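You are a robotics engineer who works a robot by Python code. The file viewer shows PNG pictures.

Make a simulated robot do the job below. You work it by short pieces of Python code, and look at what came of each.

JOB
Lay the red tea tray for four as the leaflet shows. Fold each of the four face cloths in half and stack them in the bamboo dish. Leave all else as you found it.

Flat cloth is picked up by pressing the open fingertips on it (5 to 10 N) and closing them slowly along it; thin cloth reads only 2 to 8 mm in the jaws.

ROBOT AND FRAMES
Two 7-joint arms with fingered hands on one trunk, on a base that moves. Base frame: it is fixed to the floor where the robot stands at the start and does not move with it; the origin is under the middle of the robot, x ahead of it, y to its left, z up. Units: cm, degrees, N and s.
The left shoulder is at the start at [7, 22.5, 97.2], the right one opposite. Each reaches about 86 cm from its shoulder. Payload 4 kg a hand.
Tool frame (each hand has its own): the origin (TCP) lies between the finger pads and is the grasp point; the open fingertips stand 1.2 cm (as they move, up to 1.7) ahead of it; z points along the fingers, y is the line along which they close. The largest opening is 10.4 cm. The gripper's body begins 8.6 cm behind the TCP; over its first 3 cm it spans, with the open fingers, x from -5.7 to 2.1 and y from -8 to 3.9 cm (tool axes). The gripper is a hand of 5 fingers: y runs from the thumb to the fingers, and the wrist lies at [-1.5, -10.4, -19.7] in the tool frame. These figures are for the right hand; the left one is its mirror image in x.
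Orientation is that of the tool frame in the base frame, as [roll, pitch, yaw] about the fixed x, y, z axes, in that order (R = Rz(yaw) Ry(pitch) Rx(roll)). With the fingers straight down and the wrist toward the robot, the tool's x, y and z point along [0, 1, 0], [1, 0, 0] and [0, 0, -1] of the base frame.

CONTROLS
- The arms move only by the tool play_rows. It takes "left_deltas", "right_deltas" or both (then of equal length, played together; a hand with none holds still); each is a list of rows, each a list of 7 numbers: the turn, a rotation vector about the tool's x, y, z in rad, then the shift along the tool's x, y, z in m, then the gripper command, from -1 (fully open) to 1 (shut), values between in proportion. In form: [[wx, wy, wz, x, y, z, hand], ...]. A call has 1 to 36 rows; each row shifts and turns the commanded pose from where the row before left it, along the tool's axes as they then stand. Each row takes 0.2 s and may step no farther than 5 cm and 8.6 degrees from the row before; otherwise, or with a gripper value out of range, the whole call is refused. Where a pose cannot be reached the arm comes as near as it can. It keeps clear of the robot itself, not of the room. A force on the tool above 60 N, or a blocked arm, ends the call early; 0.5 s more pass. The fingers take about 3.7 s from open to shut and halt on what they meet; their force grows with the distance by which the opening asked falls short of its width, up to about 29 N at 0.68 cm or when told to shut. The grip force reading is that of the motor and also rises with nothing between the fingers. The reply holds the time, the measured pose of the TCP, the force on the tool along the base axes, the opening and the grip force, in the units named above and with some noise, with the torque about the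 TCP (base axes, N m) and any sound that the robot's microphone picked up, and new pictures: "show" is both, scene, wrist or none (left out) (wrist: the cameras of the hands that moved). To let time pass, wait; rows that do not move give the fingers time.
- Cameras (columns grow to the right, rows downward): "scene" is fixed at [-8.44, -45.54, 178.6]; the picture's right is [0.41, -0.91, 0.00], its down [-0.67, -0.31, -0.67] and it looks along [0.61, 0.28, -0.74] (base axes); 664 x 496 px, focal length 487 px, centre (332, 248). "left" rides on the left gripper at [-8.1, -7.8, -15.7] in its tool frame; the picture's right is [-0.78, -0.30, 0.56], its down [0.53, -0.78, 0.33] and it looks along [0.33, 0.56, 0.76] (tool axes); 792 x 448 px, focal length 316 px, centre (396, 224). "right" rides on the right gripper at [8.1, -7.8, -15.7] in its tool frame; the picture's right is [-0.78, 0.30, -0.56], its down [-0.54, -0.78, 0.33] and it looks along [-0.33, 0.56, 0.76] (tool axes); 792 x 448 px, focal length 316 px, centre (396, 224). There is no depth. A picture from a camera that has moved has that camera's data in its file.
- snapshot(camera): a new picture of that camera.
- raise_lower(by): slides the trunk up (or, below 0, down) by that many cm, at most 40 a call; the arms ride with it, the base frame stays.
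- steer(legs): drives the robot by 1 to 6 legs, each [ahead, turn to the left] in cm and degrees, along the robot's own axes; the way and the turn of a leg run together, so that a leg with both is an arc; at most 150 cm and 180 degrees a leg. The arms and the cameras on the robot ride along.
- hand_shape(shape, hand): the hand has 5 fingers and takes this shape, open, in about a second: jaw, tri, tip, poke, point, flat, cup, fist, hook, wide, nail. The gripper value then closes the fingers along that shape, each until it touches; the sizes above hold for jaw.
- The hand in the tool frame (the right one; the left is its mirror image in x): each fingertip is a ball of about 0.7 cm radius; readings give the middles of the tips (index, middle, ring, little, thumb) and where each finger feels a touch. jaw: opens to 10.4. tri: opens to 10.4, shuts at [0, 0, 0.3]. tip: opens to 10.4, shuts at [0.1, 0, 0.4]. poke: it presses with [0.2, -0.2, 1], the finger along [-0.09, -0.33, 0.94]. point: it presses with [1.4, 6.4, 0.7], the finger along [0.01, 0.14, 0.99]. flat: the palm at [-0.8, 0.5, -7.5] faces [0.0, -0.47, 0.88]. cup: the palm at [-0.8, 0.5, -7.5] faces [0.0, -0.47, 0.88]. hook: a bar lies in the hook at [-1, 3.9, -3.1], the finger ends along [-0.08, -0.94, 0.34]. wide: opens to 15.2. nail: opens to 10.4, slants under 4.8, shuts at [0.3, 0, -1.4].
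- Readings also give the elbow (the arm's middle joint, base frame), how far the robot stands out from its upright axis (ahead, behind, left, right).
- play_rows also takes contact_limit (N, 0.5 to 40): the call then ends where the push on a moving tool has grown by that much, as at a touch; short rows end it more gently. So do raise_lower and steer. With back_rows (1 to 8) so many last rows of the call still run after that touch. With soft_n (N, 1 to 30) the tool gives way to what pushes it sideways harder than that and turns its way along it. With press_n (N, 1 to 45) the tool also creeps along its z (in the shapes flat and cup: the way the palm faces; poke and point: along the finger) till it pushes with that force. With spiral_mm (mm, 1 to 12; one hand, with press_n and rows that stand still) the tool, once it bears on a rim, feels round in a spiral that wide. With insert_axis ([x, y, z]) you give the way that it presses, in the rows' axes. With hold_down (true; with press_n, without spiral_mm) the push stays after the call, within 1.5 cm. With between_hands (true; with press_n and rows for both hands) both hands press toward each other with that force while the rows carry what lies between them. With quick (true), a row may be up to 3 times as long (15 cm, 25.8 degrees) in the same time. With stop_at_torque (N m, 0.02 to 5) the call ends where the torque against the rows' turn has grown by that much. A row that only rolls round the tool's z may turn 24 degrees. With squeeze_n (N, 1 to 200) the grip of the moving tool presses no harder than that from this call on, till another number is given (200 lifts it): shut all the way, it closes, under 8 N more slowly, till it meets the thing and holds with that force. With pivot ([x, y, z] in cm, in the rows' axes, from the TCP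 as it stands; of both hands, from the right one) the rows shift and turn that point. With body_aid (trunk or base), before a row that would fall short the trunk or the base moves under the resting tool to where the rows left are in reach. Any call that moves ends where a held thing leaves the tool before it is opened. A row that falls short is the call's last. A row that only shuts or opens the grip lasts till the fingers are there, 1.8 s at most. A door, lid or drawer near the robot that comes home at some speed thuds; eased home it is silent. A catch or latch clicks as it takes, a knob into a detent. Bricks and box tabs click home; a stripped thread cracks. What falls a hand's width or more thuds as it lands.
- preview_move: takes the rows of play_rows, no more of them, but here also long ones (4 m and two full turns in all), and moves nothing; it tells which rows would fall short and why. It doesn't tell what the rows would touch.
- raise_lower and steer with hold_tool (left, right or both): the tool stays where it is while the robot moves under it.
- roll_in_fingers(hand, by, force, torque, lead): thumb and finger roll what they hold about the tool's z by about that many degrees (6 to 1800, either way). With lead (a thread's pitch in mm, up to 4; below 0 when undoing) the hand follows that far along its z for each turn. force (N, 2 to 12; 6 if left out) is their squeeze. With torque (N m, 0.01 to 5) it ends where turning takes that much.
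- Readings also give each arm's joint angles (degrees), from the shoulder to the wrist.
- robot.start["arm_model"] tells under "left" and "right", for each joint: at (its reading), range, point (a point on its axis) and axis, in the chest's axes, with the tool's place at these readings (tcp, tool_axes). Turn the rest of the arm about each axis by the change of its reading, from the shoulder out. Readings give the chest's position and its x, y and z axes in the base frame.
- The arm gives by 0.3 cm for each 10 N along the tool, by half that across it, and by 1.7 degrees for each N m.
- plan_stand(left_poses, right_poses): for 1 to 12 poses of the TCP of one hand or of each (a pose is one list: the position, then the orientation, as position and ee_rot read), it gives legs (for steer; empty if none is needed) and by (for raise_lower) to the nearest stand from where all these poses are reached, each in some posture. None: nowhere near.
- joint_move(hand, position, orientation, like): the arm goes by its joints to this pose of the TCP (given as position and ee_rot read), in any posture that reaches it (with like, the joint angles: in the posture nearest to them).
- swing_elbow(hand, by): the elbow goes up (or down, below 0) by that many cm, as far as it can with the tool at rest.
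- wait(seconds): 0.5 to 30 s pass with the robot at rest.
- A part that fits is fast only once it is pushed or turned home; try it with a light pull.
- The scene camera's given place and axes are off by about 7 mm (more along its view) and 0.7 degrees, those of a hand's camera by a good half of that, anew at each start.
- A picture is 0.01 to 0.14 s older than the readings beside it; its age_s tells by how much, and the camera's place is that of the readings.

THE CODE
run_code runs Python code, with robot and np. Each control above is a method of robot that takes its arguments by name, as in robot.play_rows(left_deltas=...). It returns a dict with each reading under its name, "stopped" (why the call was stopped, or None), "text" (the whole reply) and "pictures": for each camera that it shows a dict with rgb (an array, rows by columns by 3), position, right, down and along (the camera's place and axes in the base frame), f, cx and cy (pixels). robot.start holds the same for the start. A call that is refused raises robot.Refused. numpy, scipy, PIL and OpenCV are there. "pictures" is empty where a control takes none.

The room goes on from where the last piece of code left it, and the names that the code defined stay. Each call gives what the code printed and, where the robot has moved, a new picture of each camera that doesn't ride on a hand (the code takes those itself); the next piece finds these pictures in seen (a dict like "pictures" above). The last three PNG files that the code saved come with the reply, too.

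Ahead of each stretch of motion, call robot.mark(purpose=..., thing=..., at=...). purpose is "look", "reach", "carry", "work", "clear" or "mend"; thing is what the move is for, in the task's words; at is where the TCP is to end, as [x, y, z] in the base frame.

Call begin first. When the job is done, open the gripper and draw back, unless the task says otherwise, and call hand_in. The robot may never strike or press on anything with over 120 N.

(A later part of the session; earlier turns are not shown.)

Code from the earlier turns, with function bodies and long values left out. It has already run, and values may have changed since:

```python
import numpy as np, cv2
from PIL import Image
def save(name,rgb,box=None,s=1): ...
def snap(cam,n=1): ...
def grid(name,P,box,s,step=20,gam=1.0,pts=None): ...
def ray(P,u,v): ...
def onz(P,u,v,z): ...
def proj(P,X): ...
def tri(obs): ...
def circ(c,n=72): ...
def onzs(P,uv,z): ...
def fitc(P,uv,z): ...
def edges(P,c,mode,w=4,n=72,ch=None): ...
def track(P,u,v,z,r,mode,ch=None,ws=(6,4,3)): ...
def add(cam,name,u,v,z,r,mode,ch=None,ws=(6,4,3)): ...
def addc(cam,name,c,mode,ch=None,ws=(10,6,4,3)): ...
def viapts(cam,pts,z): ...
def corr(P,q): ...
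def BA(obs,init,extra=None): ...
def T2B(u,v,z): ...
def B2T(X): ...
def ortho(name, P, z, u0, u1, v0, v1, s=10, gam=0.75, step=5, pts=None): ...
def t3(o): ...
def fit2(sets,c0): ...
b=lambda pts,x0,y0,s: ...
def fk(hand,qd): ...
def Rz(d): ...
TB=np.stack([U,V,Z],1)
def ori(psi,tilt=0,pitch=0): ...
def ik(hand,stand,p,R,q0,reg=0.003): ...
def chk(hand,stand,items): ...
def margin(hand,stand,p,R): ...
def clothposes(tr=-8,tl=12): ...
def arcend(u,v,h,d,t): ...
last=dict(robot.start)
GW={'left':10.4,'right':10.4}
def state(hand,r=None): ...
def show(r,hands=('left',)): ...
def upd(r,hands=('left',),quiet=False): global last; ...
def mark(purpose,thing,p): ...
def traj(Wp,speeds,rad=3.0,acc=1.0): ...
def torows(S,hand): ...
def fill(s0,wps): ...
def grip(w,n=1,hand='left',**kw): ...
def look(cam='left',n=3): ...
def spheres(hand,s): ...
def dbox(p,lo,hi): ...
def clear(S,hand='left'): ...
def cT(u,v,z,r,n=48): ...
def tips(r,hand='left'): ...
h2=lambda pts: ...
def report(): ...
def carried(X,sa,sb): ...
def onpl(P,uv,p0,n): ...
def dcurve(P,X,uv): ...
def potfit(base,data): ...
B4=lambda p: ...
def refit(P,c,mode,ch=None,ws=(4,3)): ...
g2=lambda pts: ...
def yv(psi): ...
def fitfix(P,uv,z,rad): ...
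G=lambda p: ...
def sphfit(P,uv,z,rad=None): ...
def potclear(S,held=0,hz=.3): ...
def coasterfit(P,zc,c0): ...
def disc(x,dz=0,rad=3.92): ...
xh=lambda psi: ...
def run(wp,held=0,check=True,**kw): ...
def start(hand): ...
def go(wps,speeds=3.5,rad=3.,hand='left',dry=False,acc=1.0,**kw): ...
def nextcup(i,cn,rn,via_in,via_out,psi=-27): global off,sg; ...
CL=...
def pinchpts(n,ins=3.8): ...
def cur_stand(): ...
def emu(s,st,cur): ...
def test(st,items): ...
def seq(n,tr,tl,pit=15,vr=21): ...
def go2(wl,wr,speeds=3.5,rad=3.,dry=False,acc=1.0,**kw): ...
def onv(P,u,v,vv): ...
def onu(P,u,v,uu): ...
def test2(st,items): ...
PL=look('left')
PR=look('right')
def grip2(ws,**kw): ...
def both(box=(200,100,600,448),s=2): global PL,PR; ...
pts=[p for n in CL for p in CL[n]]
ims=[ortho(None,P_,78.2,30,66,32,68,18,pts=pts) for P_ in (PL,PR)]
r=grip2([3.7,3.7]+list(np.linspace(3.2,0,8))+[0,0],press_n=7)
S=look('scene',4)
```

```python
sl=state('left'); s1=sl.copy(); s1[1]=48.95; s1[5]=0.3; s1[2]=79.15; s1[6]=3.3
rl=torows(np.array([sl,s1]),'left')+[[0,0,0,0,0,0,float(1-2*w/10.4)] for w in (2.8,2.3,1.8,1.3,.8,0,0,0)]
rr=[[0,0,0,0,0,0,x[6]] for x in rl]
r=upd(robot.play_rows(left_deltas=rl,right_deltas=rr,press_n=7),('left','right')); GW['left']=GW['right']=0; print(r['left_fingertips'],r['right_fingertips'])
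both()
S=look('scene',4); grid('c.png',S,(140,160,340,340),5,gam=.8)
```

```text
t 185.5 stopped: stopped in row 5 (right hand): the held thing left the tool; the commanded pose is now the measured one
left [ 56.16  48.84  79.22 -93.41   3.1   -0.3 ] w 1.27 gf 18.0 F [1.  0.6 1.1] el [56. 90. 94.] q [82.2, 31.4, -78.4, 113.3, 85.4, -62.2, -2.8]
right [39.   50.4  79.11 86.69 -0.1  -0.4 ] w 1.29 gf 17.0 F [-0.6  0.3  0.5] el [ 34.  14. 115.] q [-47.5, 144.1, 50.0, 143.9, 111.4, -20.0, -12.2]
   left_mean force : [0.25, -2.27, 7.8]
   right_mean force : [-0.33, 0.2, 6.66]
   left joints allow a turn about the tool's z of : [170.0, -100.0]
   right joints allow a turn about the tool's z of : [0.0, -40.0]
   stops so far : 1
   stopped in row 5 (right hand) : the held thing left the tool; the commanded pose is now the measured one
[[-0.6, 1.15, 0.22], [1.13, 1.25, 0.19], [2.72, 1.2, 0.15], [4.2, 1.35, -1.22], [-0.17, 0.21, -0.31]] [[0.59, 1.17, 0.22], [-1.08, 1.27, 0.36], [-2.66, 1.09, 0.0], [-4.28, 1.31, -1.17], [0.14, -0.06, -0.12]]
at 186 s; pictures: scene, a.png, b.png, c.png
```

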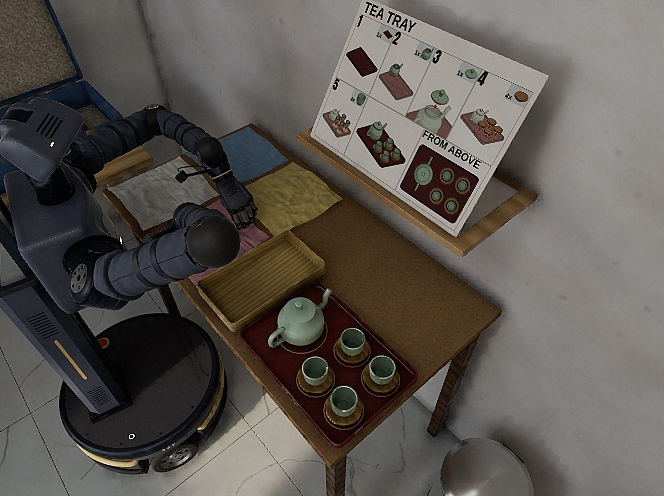

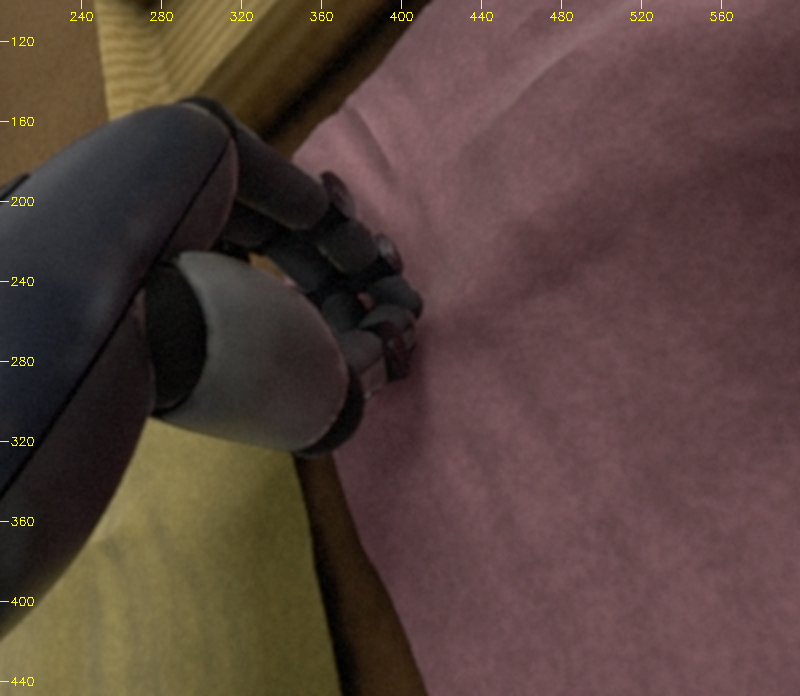

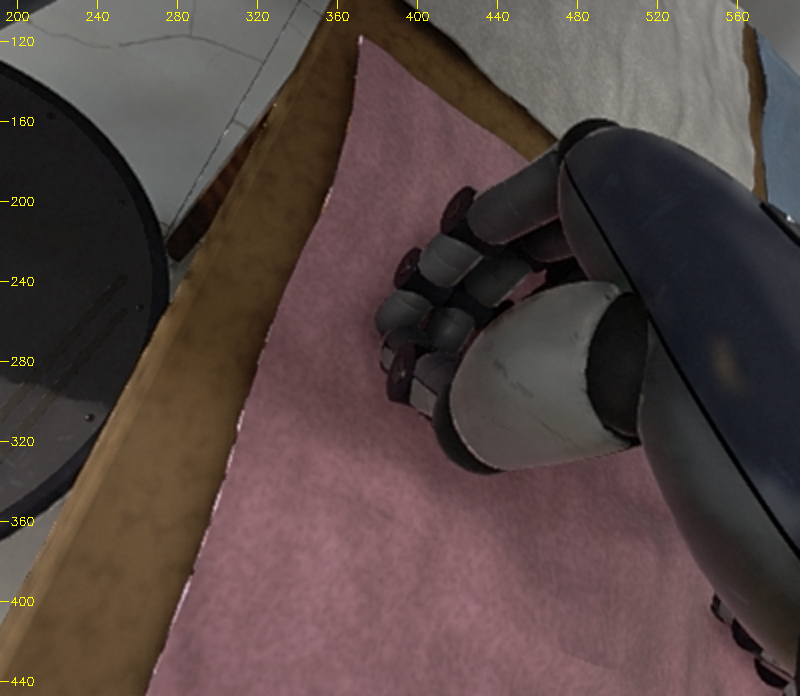

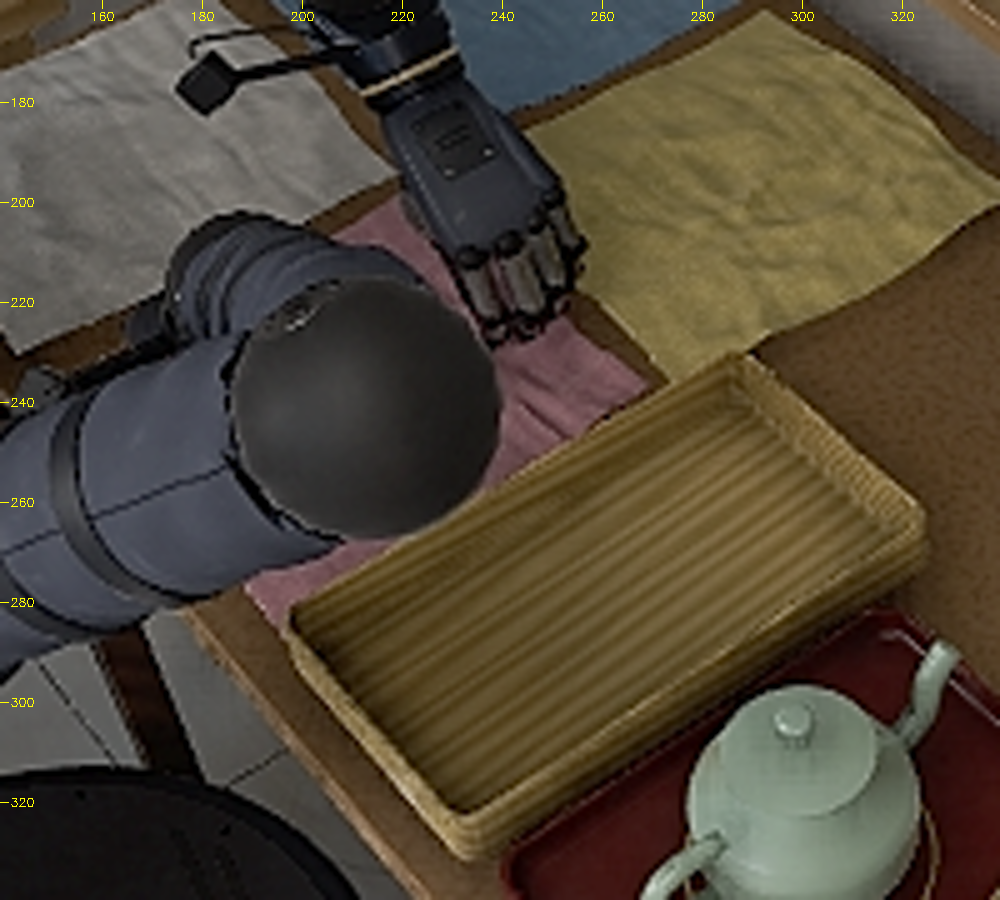

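```python
r=grip2([0,0,0]); print(r['left_fingertips'],r['right_fingertips'])
sl,sr=state('left'),state('right')
r=go2([(sl[0],sl[1],82.3)],[(sr[0],sr[1],82.3)],speeds=.6); print(r['left_fingertips'],r['right_fingertips'])
both()
S=look('scene',4); grid('c.png',S,(140,160,340,340),5,gam=.8)
```

```text
t 187.0 stopped: stopped in row 1 (left hand): the held thing left the tool; the commanded pose is now the measured one
left [ 56.08  48.8   79.36 -93.41   3.1   -0.3 ] w 0.0 gf 11.7 F [ 0.2 -1.1  1. ] el [56. 90. 94.] q [82.3, 31.4, -78.3, 113.4, 85.4, -62.3, -2.6]
right [39.   50.33 79.32 86.59 -0.1  -0.4 ] w 0.0 gf 2.4 F [-0.9  0.   0.4] el [ 34.  14. 115.] q [-47.4, 143.8, 50.4, 143.8, 112.0, -20.6, -12.5]
   left_mean force : [1.43, 0.65, 0.94]
   right_mean force : [-0.96, -0.08, 4.39]
   left joints allow a turn about the tool's z of : [170.0, -100.0]
   right joints allow a turn about the tool's z of : [0.0, -40.0]
   stops so far : 1
   stopped in row 1 (left hand) : the held thing left the tool; the commanded pose is now the measured one
[[-0.72, 0.61, 0.46], [1.24, 0.25, 0.52], [2.64, -0.01, 0.09], [4.3, 0.23, -1.23], [0.02, -0.42, 0.39]] [[0.61, 0.49, 0.56], [-1.23, 0.07, 0.42], [-2.71, -0.1, 0.06], [-4.24, 0.2, -1.19], [-0.04, -0.41, 0.4]]
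t 188.8 stopped: None
left [ 56.16  48.88  82.16 -93.41   3.1   -0.1 ] w 0.0 gf 3.5 F [ 0.4 -0.4 -2. ] el [56. 90. 95.] q [84.9, 31.0, -76.1, 112.9, 88.6, -64.9, -2.3]
right [39.   50.36 82.24 86.59 -0.1  -0.4 ] w 0.0 gf 2.5 F [-0.3  0.5 -0.3] el [ 32.  13. 115.] q [-46.3, 140.1, 56.8, 143.2, 119.7, -27.2, -15.8]
   left joints allow a turn about the tool's z of : [170.0, -100.0]
   right joints allow a turn about the tool's z of : [0.0, -40.0]
   stops so far : 1
[[-0.7, 0.58, 0.56], [1.16, 0.02, 0.33], [2.65, 0.41, 0.02], [4.3, 0.54, -1.23], [0.09, -0.15, -0.07]] [[0.77, -0.03, -0.01], [-1.11, -0.26, -0.15], [-2.71, 0.36, 0.1], [-4.26, 0.61, -1.15], [-0.07, 1.24, -0.2]]
at 189 s; pictures: scene, a.png, b.png, c.png
```

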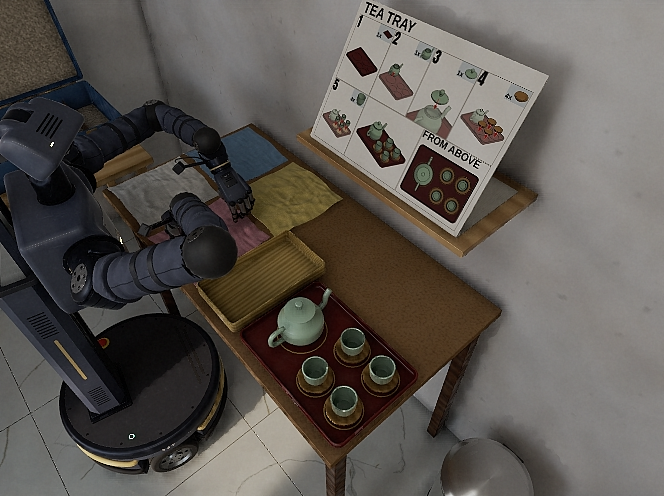

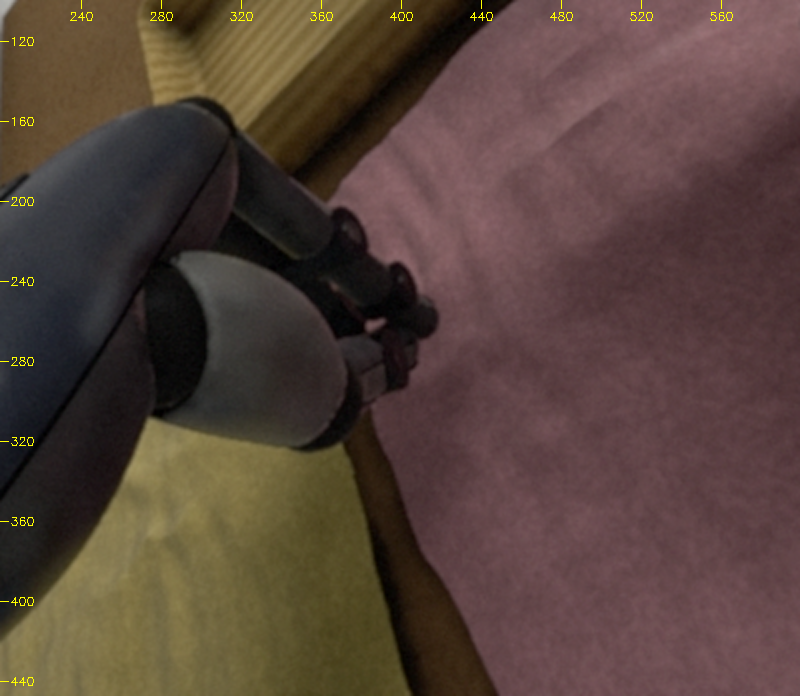

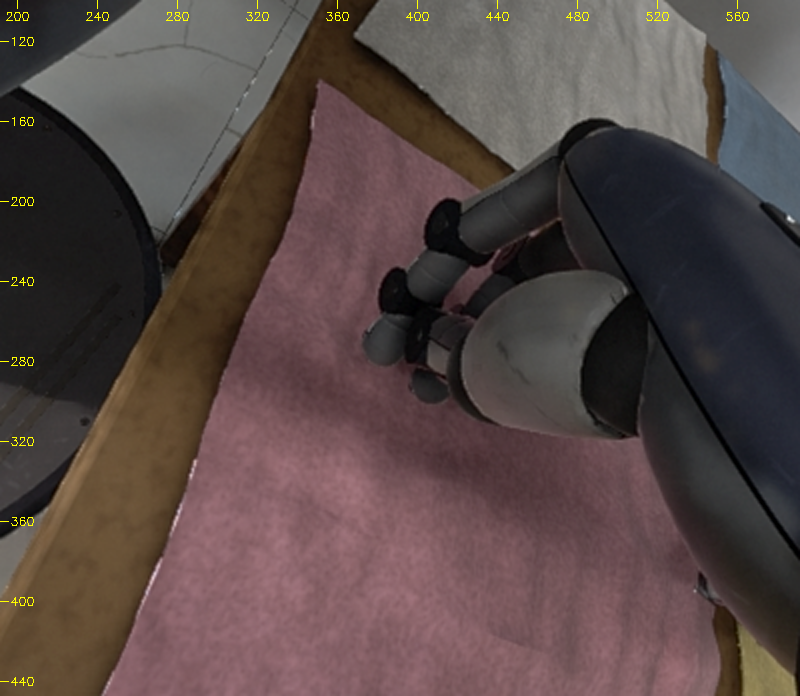

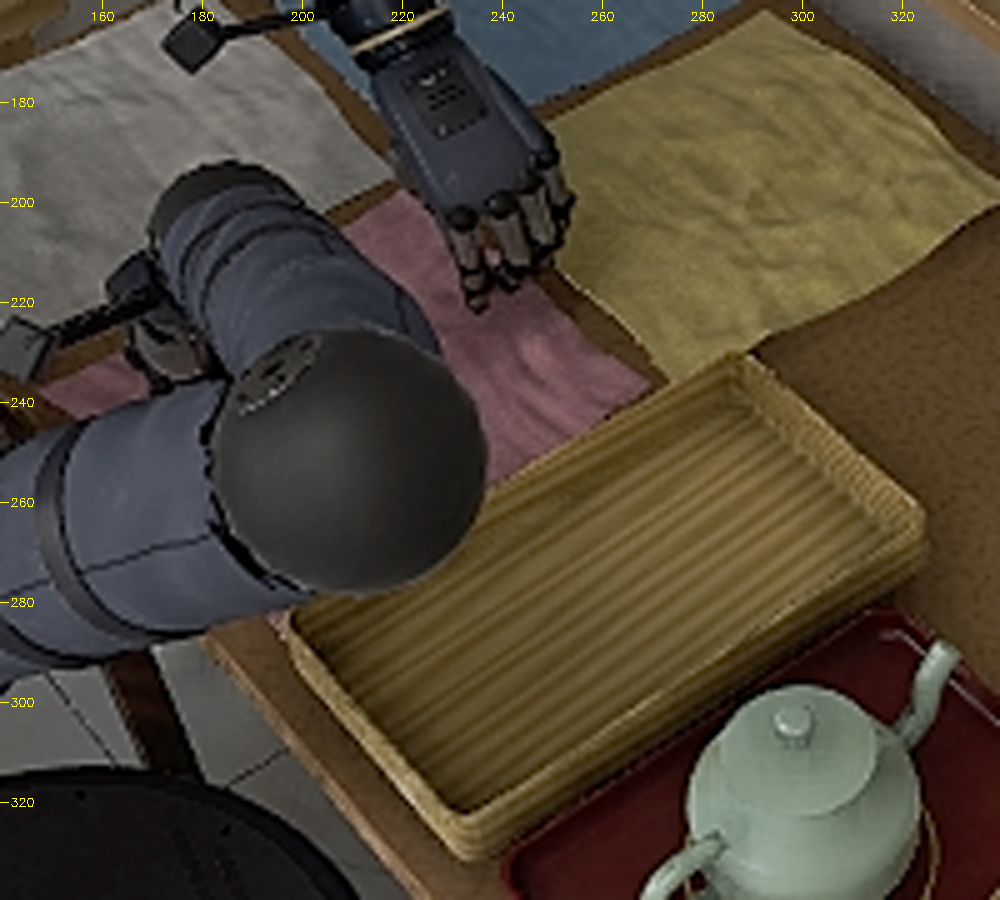

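```python
ims=[ortho(None,P_,78.2,30,66,32,68,18,pts=pts) for P_ in (PL,PR)]
Image.fromarray(np.hstack(ims)).save('a.png')
ortho('b.png',S,78.2,30,66,32,68,18,pts=pts)
grid('c.png',PL,(0,0,792,448),1.6,step=40,gam=.7)
```

```text
at 189 s; pictures: a.png, b.png, c.png
```

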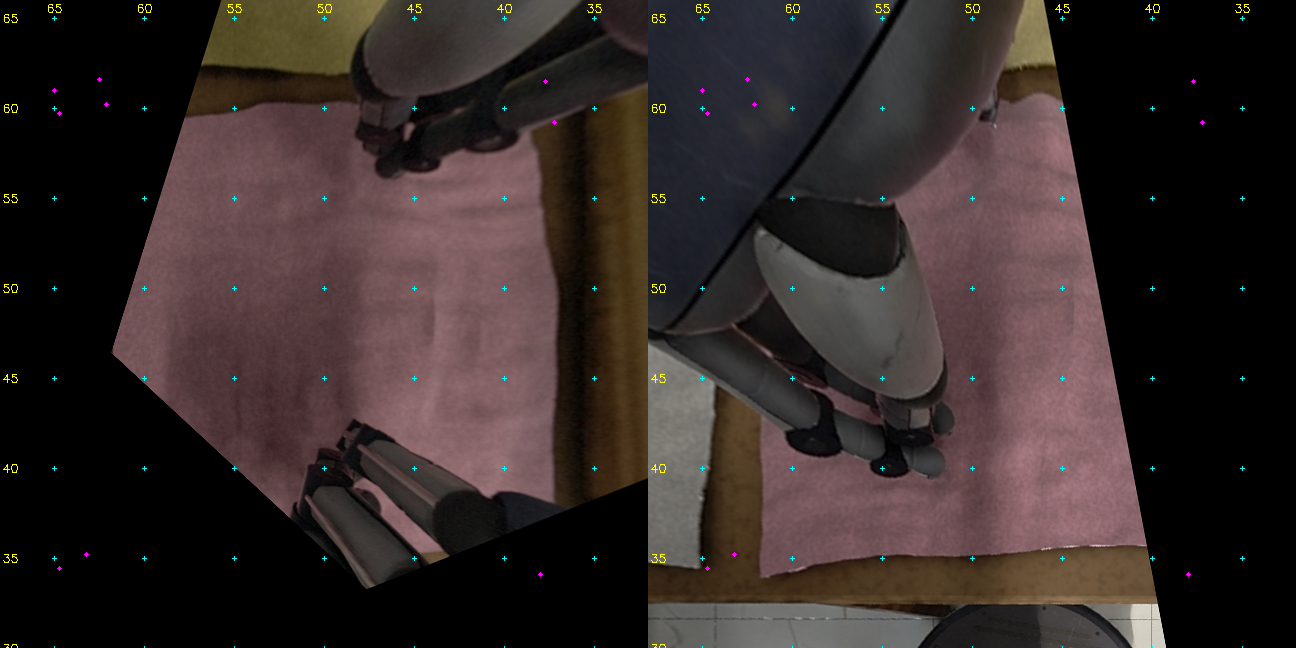

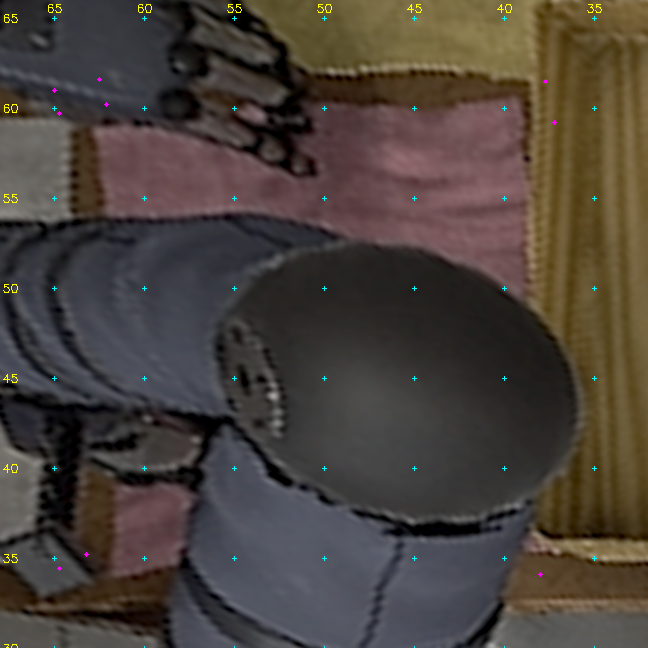

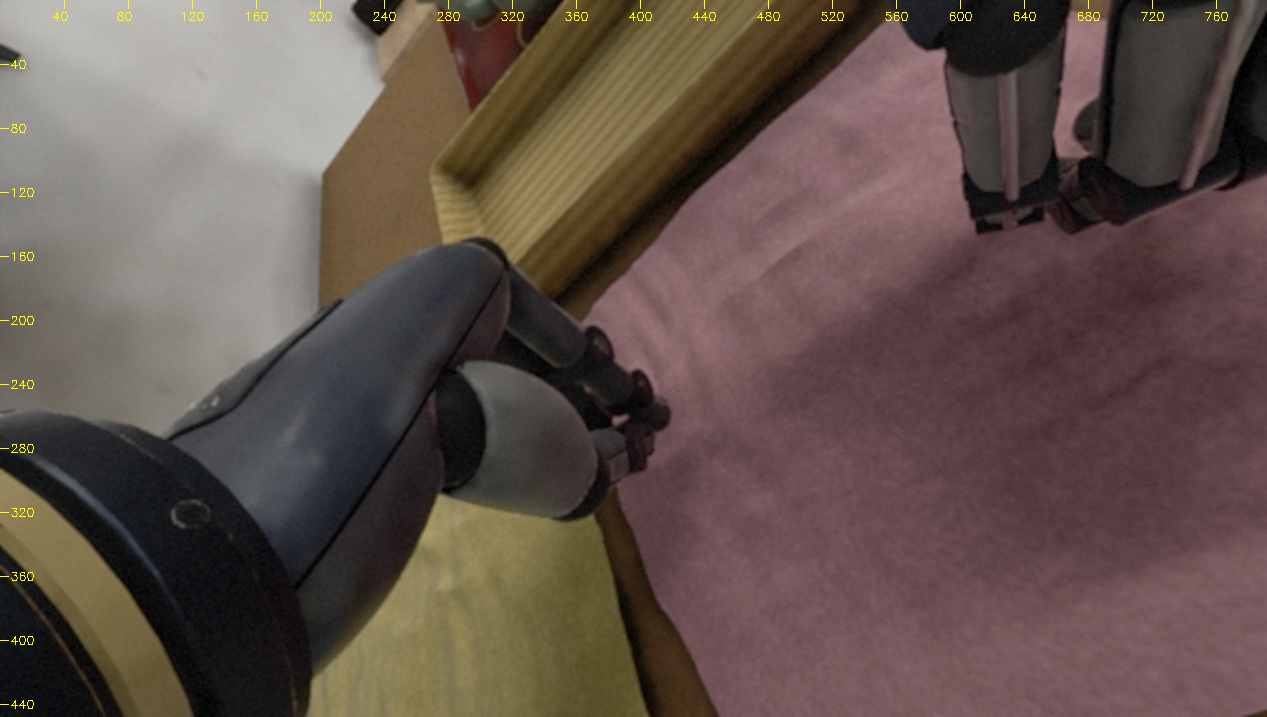

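```python
a=np.array([39.3,49.6]); f=np.array([56.3,50.3]); an=np.degrees(np.arctan2(*(f-a)[::-1])); print(an)
mark('mend','pink face cloth',(*f,79.3))
wl=[(*f,81.2,an-90,3,0.2,8.5),(*f,79.55,an-90,3,0.2,10.4)]; wr=[(*a,81.2,an+90,0,-.5,8.5),(*a,79.55,an+90,0,-.5,10.4)]
r=go2(wl,wr,speeds=[.2,.33],rad=.5)
T0={h:np.array(r[h+'_wrist_torque']) for h in ('left','right')}; F0={h:np.array(r[h+'_force']) for h in ('left','right')}
def loads(r):
    for h in ('left','right'):
        R=TB@ori(*state(h)[3:6]); dF=R.T@(np.array(r[h+'_force'])-F0[h]); dT=R.T@(np.array(r[h+'_wrist_torque'])-T0[h])
        print(h,'dF tool',dF.round(1),'dT tool',dT.round(2),'tips',np.array(r[h+'_fingertips'])[[0,1,4],1:].round(2).tolist())
r=grip2([10.4]*5,press_n=9); loads(r)
def orth2(name='a.png',box=(30,66,32,68),z=78.2,s=16):
    global PL,PR
    PL=look('left'); PR=look('right')
    Image.fromarray(np.hstack([ortho(None,P_,z,*box,s) for P_ in (PL,PR)])).save(name)
orth2()
```

```text
2.3579059707168892
t 193.2 stopped: None
left [ 56.32  50.3   79.46 -87.61   2.9    0.4 ] w 9.73 gf 0.0 F [-0.4  0.6 -1.3] el [56. 91. 94.] q [82.5, 33.9, -78.1, 116.4, 82.2, -63.3, 4.4]
right [39.29 49.72 79.51 92.29  0.   -0.5 ] w 9.71 gf 0.0 F [-0.1  0.9 -0.3] el [ 34.  12. 112.] q [-53.2, 139.6, 55.9, 141.5, 118.1, -28.4, -24.6]
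   left joints allow a turn about the tool's z of : [180.0, -110.0]
   right joints allow a turn about the tool's z of : [0.0, -40.0]
   stops so far : 1
t 194.8 stopped: None
left [ 56.35  50.25  79.07 -87.61   3.4   -0.8 ] w 9.73 gf 0.1 F [-0.5  3.6  9.2] el [55. 92. 94.] q [81.4, 34.4, -78.2, 116.9, 80.8, -61.9, 4.2]
right [39.31 49.77 79.03 92.29 -0.4  -0.9 ] w 9.48 gf 0.0 F [-0.5 -1.1  9.6] el [ 34.  12. 112.] q [-53.8, 139.6, 54.9, 141.5, 116.7, -27.1, -24.6]
   left_mean force : [0.32, 2.12, 6.32]
   right_mean force : [-0.45, -0.08, 6.33]
   left joints allow a turn about the tool's z of : [180.0, -110.0]
   right joints allow a turn about the tool's z of : [0.0, -40.0]
   stops so far : 1
left dF tool [  0.7  -2.9 -10.5] dT tool [-0.47  0.07  0.06] tips [[5.9, 0.37], [5.76, 0.46], [-5.9, 0.14]]
right dF tool [ 0.4 -1.9 -9.9] dT tool [-0.27  0.24 -0.  ] tips [[5.92, 0.18], [5.95, 0.48], [-5.87, 0.09]]
at 196 s; pictures: scene, a.png
```

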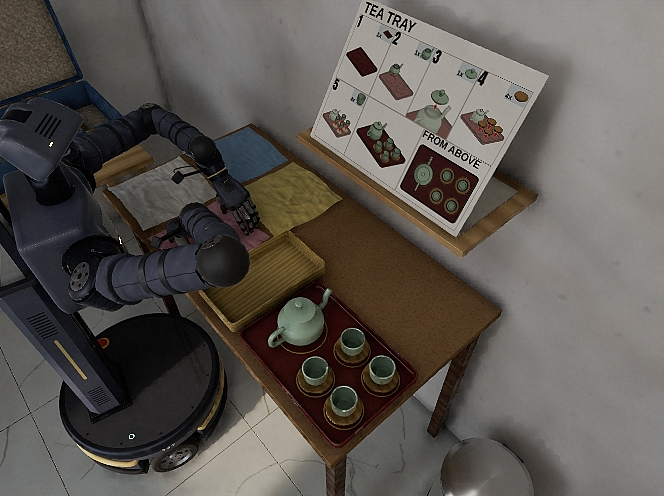

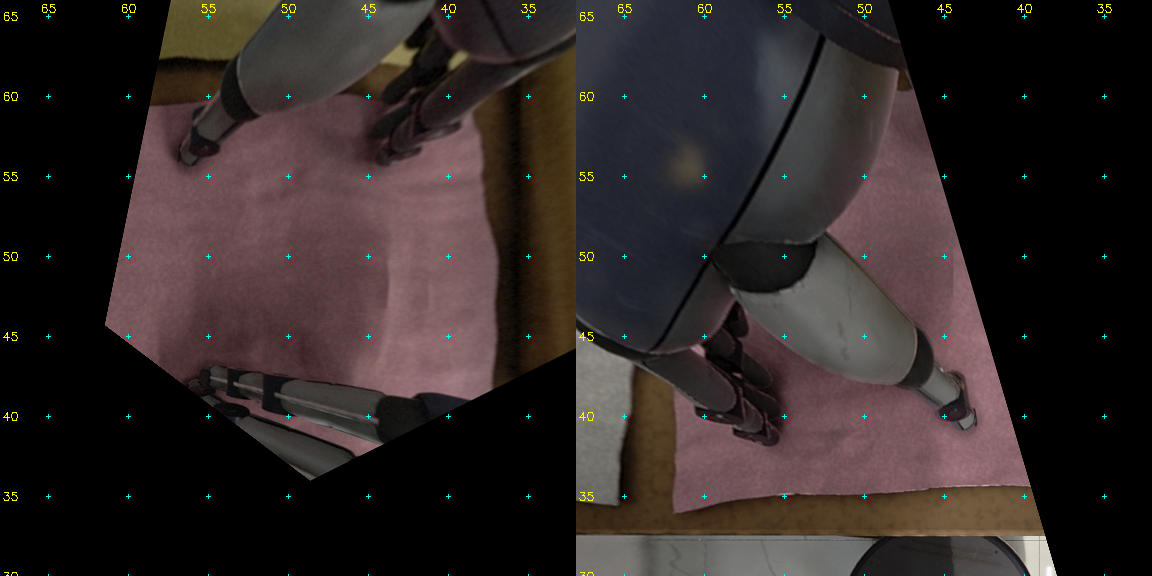

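```python
def lean(dl,dr,w,n=3,pn=9):
    g=float(1-2*w/10.4)
    rl=[[np.radians(dl),0,0,0,0,0,g]]+[[0,0,0,0,0,0,g]]*n; rr=[[np.radians(dr),0,0,0,0,0,g]]+[[0,0,0,0,0,0,g]]*n
    r=upd(robot.play_rows(left_deltas=rl,right_deltas=rr,press_n=pn),('left','right')); loads(r); return r
r=lean(-1.3,-.8,10.4)
```

```text
t 197.1 stopped: None
left [ 56.33  50.19  78.97 -87.51   3.4   -1.2 ] w 9.59 gf 0.1 F [ 0.4 -1.4  8.2] el [55. 92. 94.] q [81.1, 34.7, -78.1, 117.1, 80.5, -61.5, 4.2]
right [39.24 49.62 78.99 92.19 -0.3  -1.1 ] w 9.61 gf 0.1 F [-1.2 -0.4  8.5] el [ 34.  12. 112.] q [-54.0, 139.2, 54.9, 141.6, 116.8, -27.3, -24.9]
   left_mean force : [-0.57, -1.44, 7.47]
   right_mean force : [-0.59, 0.85, 7.55]
   left joints allow a turn about the tool's z of : [180.0, -110.0]
   right joints allow a turn about the tool's z of : [0.0, -40.0]
   stops so far : 1
left dF tool [ 1.3  2.3 -9.4] dT tool [ 0.28 -0.09  0.17] tips [[5.9, 0.37], [6.17, 0.35], [-6.11, 0.1]]
right dF tool [ 1.1 -1.2 -8.8] dT tool [0.18 0.22 0.12] tips [[5.89, 0.29], [6.17, 0.25], [-5.8, 0.06]]
at 197 s; pictures: scene
```

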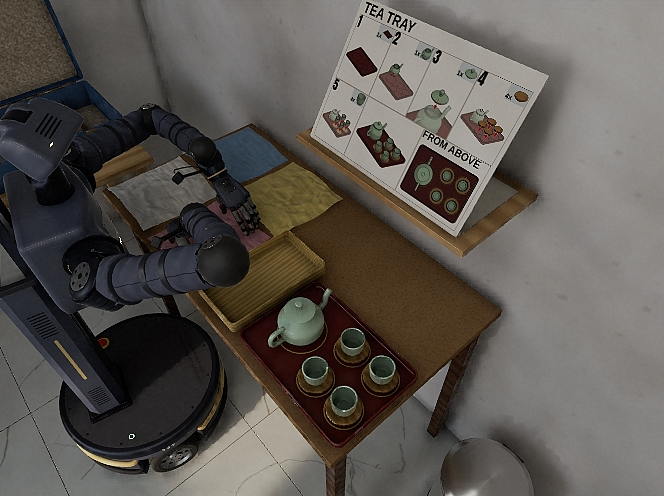

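```python
G_=lambda w: float(np.clip(1-2*w/10.4,-1,1))
ws=[9.6,9.2,8.8,8.4,8,7.6,7.2,6.8,6.4,6.0]
rl=[[np.radians(.55),0,0,0,0,0,-1]]+[[0,0,0,0,0,0,G_(w)] for w in ws]; rr=[[np.radians(.4),0,0,0,0,0,-1]]+[[0,0,0,0,0,0,G_(w)] for w in ws]
r=upd(robot.play_rows(left_deltas=rl,right_deltas=rr,press_n=9),('left','right')); loads(r)
orth2('c.png'); both()
```

```text
t 207.9 stopped: None
left [ 56.37  50.06  79.19 -87.41   3.    -1.5 ] w 2.28 gf 0.7 F [ 1.8 -1.3 11.2] el [55. 92. 94.] q [80.9, 34.6, -77.6, 116.8, 81.0, -61.5, 4.0]
right [39.26 49.62 79.18 92.19 -0.3  -0.3 ] w 5.43 gf 15.5 F [-0.6 -5.3 10.6] el [ 34.  12. 112.] q [-53.3, 139.9, 55.2, 141.5, 117.0, -27.7, -24.2]
   left_mean force : [0.17, -0.83, 9.17]
   left_touch : [None, None, None, None, [-0.58, -1.75, 1.14]]
   right_mean force : [-0.27, 0.68, 9.26]
   left joints allow a turn about the tool's z of : [180.0, -110.0]
   right joints allow a turn about the tool's z of : [0.0, -40.0]
   stops so far : 1
left dF tool [  2.7   2.3 -12.3] dT tool [ 0.1  -0.28  0.21] tips [[1.89, 0.43], [1.76, 0.35], [-1.52, 0.27]]
right dF tool [  0.7  -6.2 -10.9] dT tool [0.28 0.22 0.03] tips [[3.17, 0.46], [3.58, 0.3], [-3.25, 0.32]]
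at 209 s; pictures: scene, c.png, a.png, b.png
```

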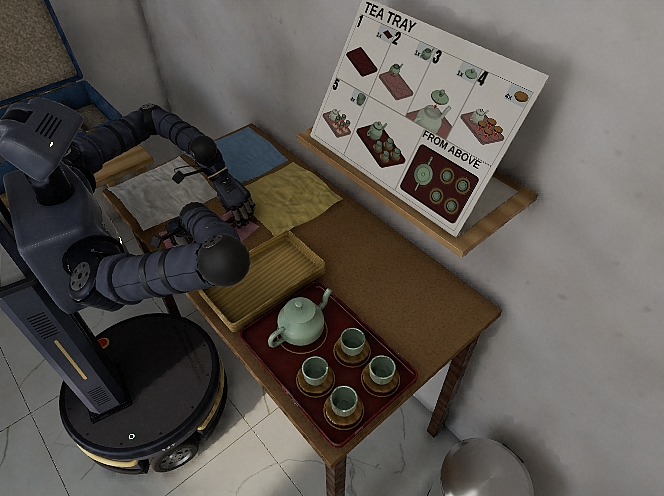

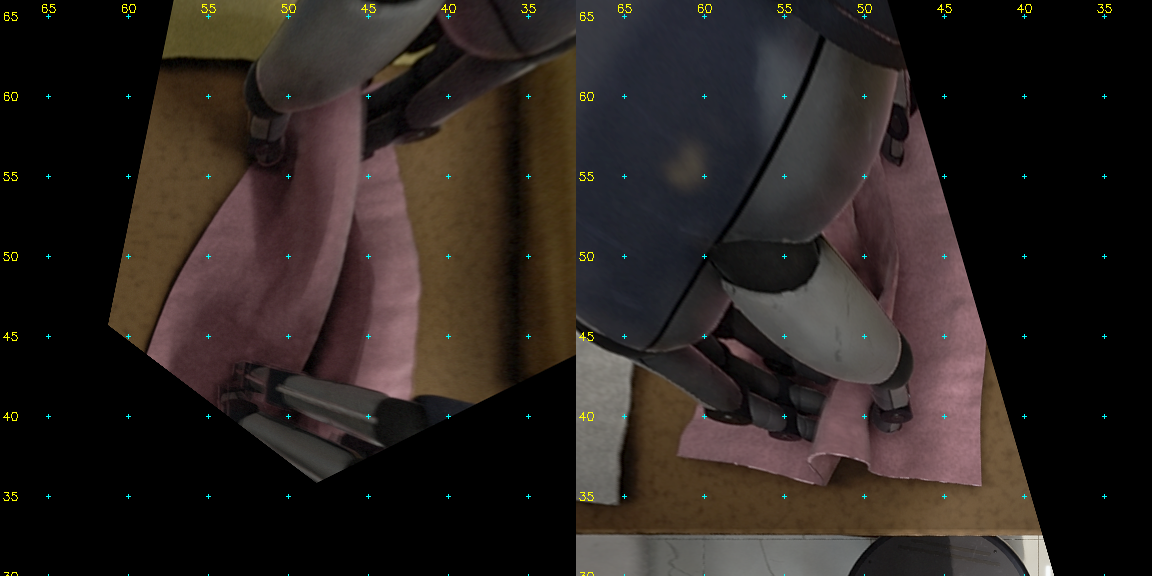

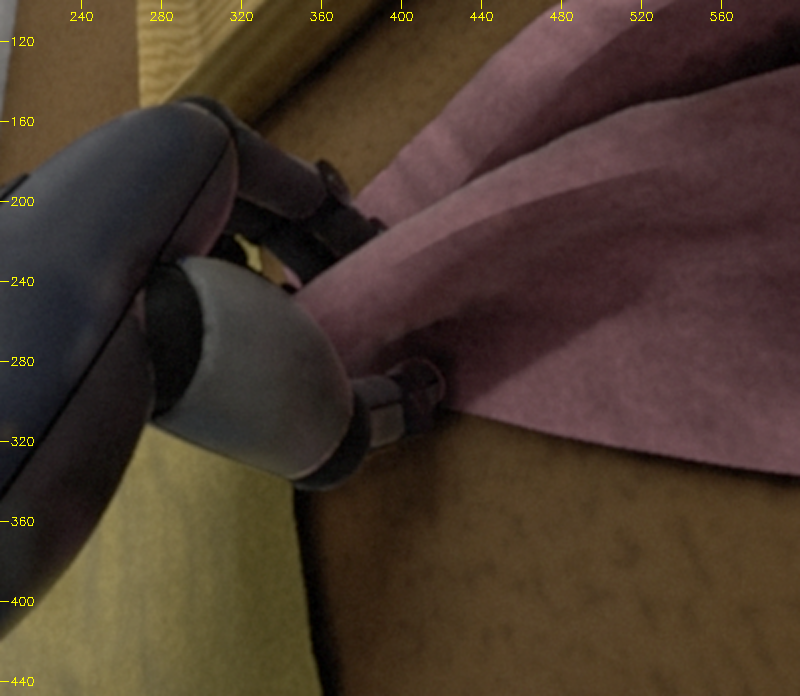

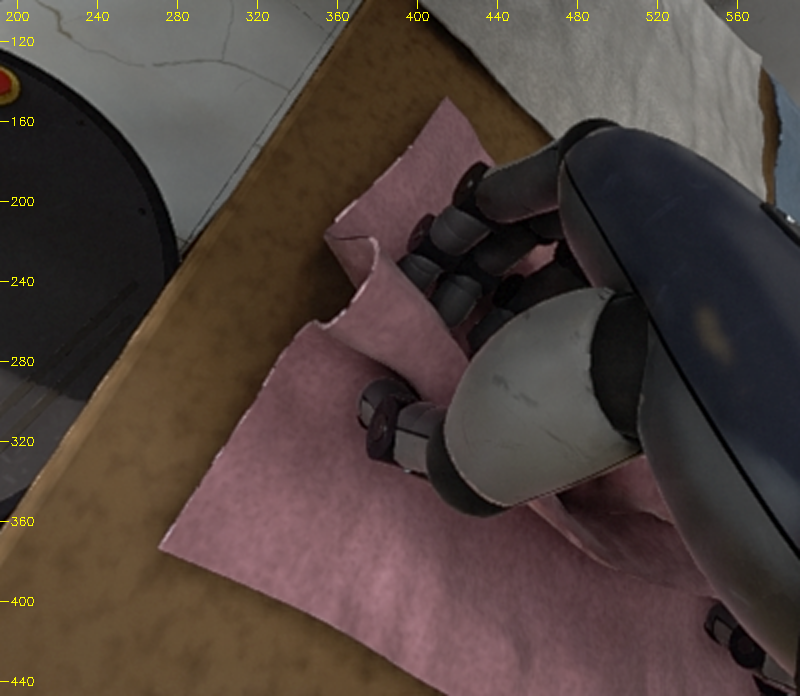

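```python
print(last['text'])
S=look('scene',5); grid('c.png',S,(170,170,300,300),7,step=10,gam=.75)
grid('a.png',PL,(200,0,792,448),2.2,step=40,gam=.65); grid('b.png',PR,(200,100,792,448),2.2,step=40,gam=.65)
```

```text
time: 207.9
left_position: [72.09, 22.06, 79.19]
left_ee_rot: [178.5, -3.0, -22.0]
left_force: [1.1, -1.9, 11.2]
left_mean force: [0.17, -0.83, 9.17]
left_wrist_torque: [-0.08, 0.61, 0.19]
left_width: 2.28
left_grasp_force: 0.7
left_shape: jaw
left_fingertips: [[-0.6, 1.89, 0.43], [1.14, 1.76, 0.35], [2.64, 1.31, 0.04], [4.32, 1.46, -1.2], [-0.09, -1.52, 0.27]]
left_touch: [-, -, -, -, [-0.58, -1.75, 1.14]]
left_joint angles: [80.9, 34.6, -77.6, 116.8, 81.0, -61.5, 4.0]
left_elbow: [88.4, 60.4, 93.5]
right_position: [56.35, 28.78, 79.18]
right_ee_rot: [179.7, 0.3, 157.6]
right_force: [-2.8, -4.6, 10.6]
right_mean force: [-0.27, 0.68, 9.26]
right_wrist_torque: [-0.4, 0.03, 0.06]
right_width: 5.43
right_grasp_force: 15.5
right_shape: jaw
right_fingertips: [[0.66, 3.17, 0.46], [-1.18, 3.58, 0.3], [-2.91, 3.54, -0.01], [-4.39, 3.68, -1.19], [-0.02, -3.25, 0.32]]
right_joint angles: [-53.3, 139.9, 55.2, 141.5, 117.0, -27.7, -24.2]
right_elbow: [36.2, -3.3, 112.3]
left joints allow a turn about the tool's z of: [180.0, -110.0]
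right joints allow a turn about the tool's z of: [0.0, -40.0]
trunk travel left (down, up): [-47.0, 47.0]
robot x, y, heading: [36.66, 48.06, -35.3]
stands out: [50.0, 27.0, 46.0, 50.0]
chest position: [36.91, 48.01, 97.52]
chest axes: [[0.8187, -0.5742, 0.0014], [0.5742, 0.8187, 0.0009], [-0.0016, 0.0, 1.0]]
stops so far: 1
at 209 s; pictures: c.png, a.png, b.png
```

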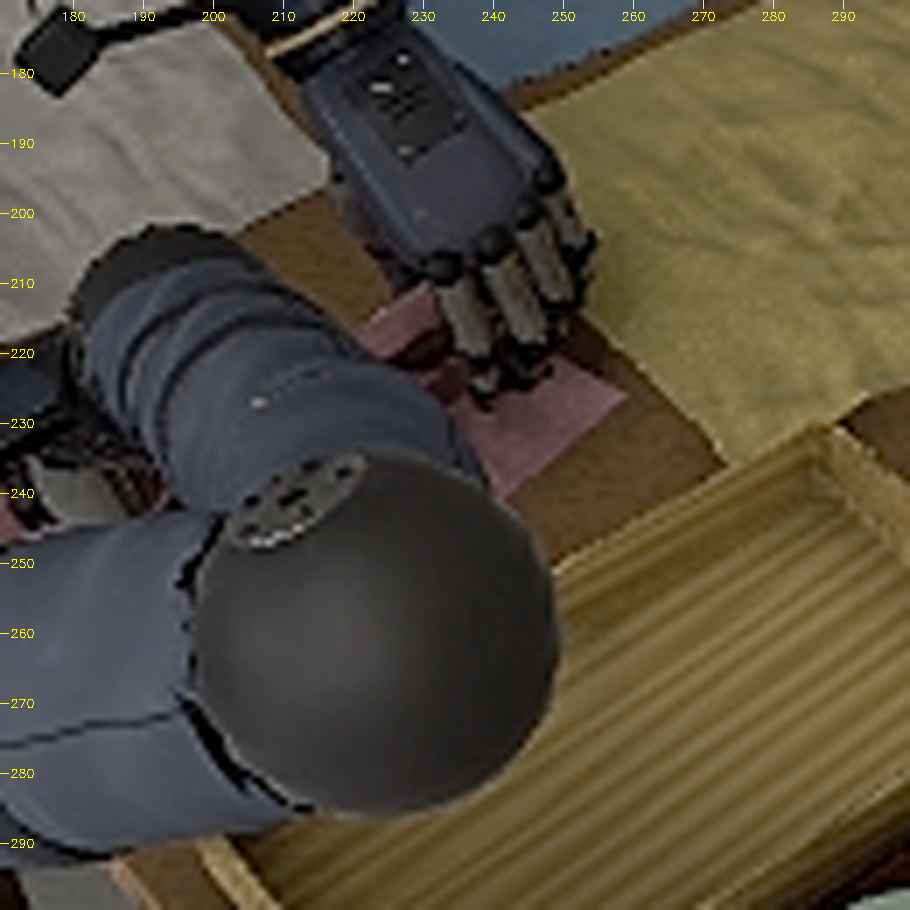

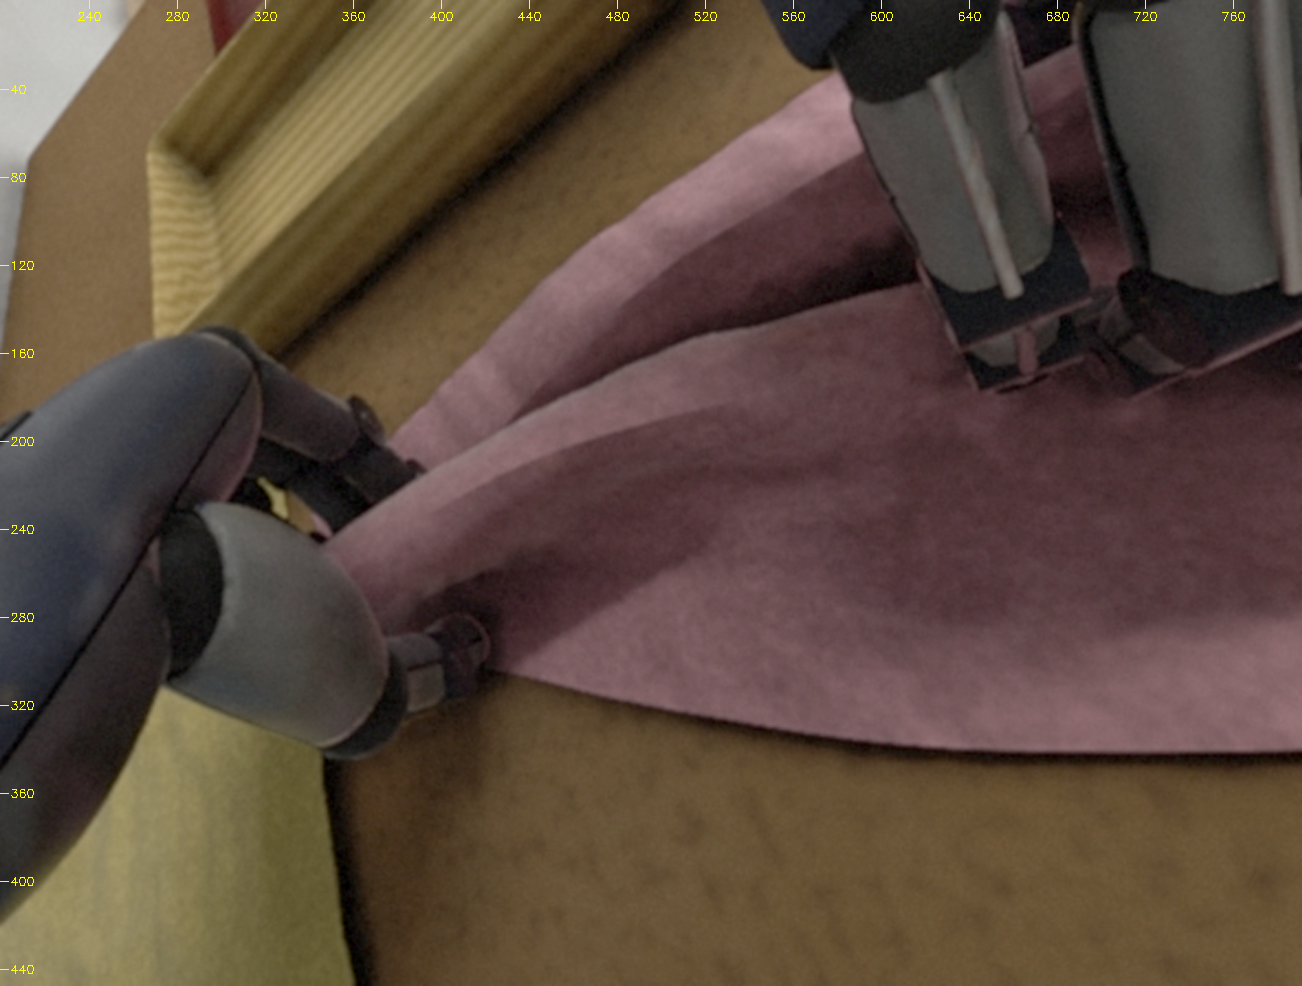

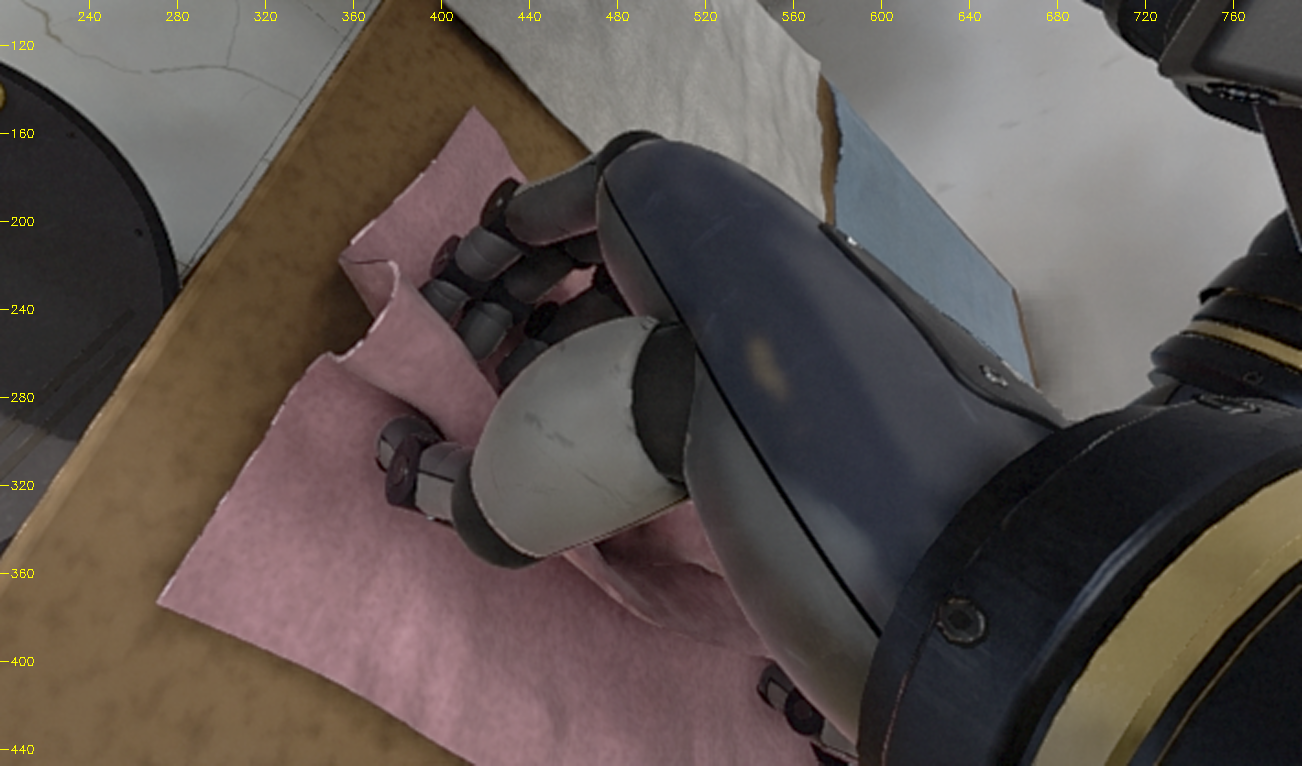

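```python
mark('mend','pink face cloth',(56.3,48,83))
r=grip2([9.5,9.5]); loads(r)
orth2('c.png'); both()
```

```text
t 211.2 stopped: None
left [ 56.45  50.06  79.26 -87.41   3.    -1.5 ] w 9.5 gf 0.0 F [ 0.1  0.3 -1.6] el [55. 92. 94.] q [81.0, 34.5, -77.4, 116.9, 81.0, -61.7, 4.2]
right [39.33 49.81 79.19 92.09 -0.3  -1.4 ] w 9.48 gf 0.2 F [-0.5 -0.2  1.4] el [ 34.  12. 112.] q [-53.9, 139.2, 55.3, 141.7, 117.1, -27.2, -24.8]
   left_mean force : [0.28, -0.53, -1.0]
   right_mean force : [-0.18, 1.24, 1.94]
   left joints allow a turn about the tool's z of : [180.0, -110.0]
   right joints allow a turn about the tool's z of : [0.0, -40.0]
   stops so far : 1
left dF tool [0.4 0.3 0.3] dT tool [ 0.17 -0.08  0.28] tips [[5.55, 0.35], [5.53, 0.39], [-5.58, 0.3]]
right dF tool [ 0.4 -1.1 -1.7] dT tool [-0.03  0.3   0.14] tips [[5.41, 0.39], [5.48, 0.41], [-5.72, 0.19]]
at 211 s; pictures: scene, c.png, a.png, b.png
```

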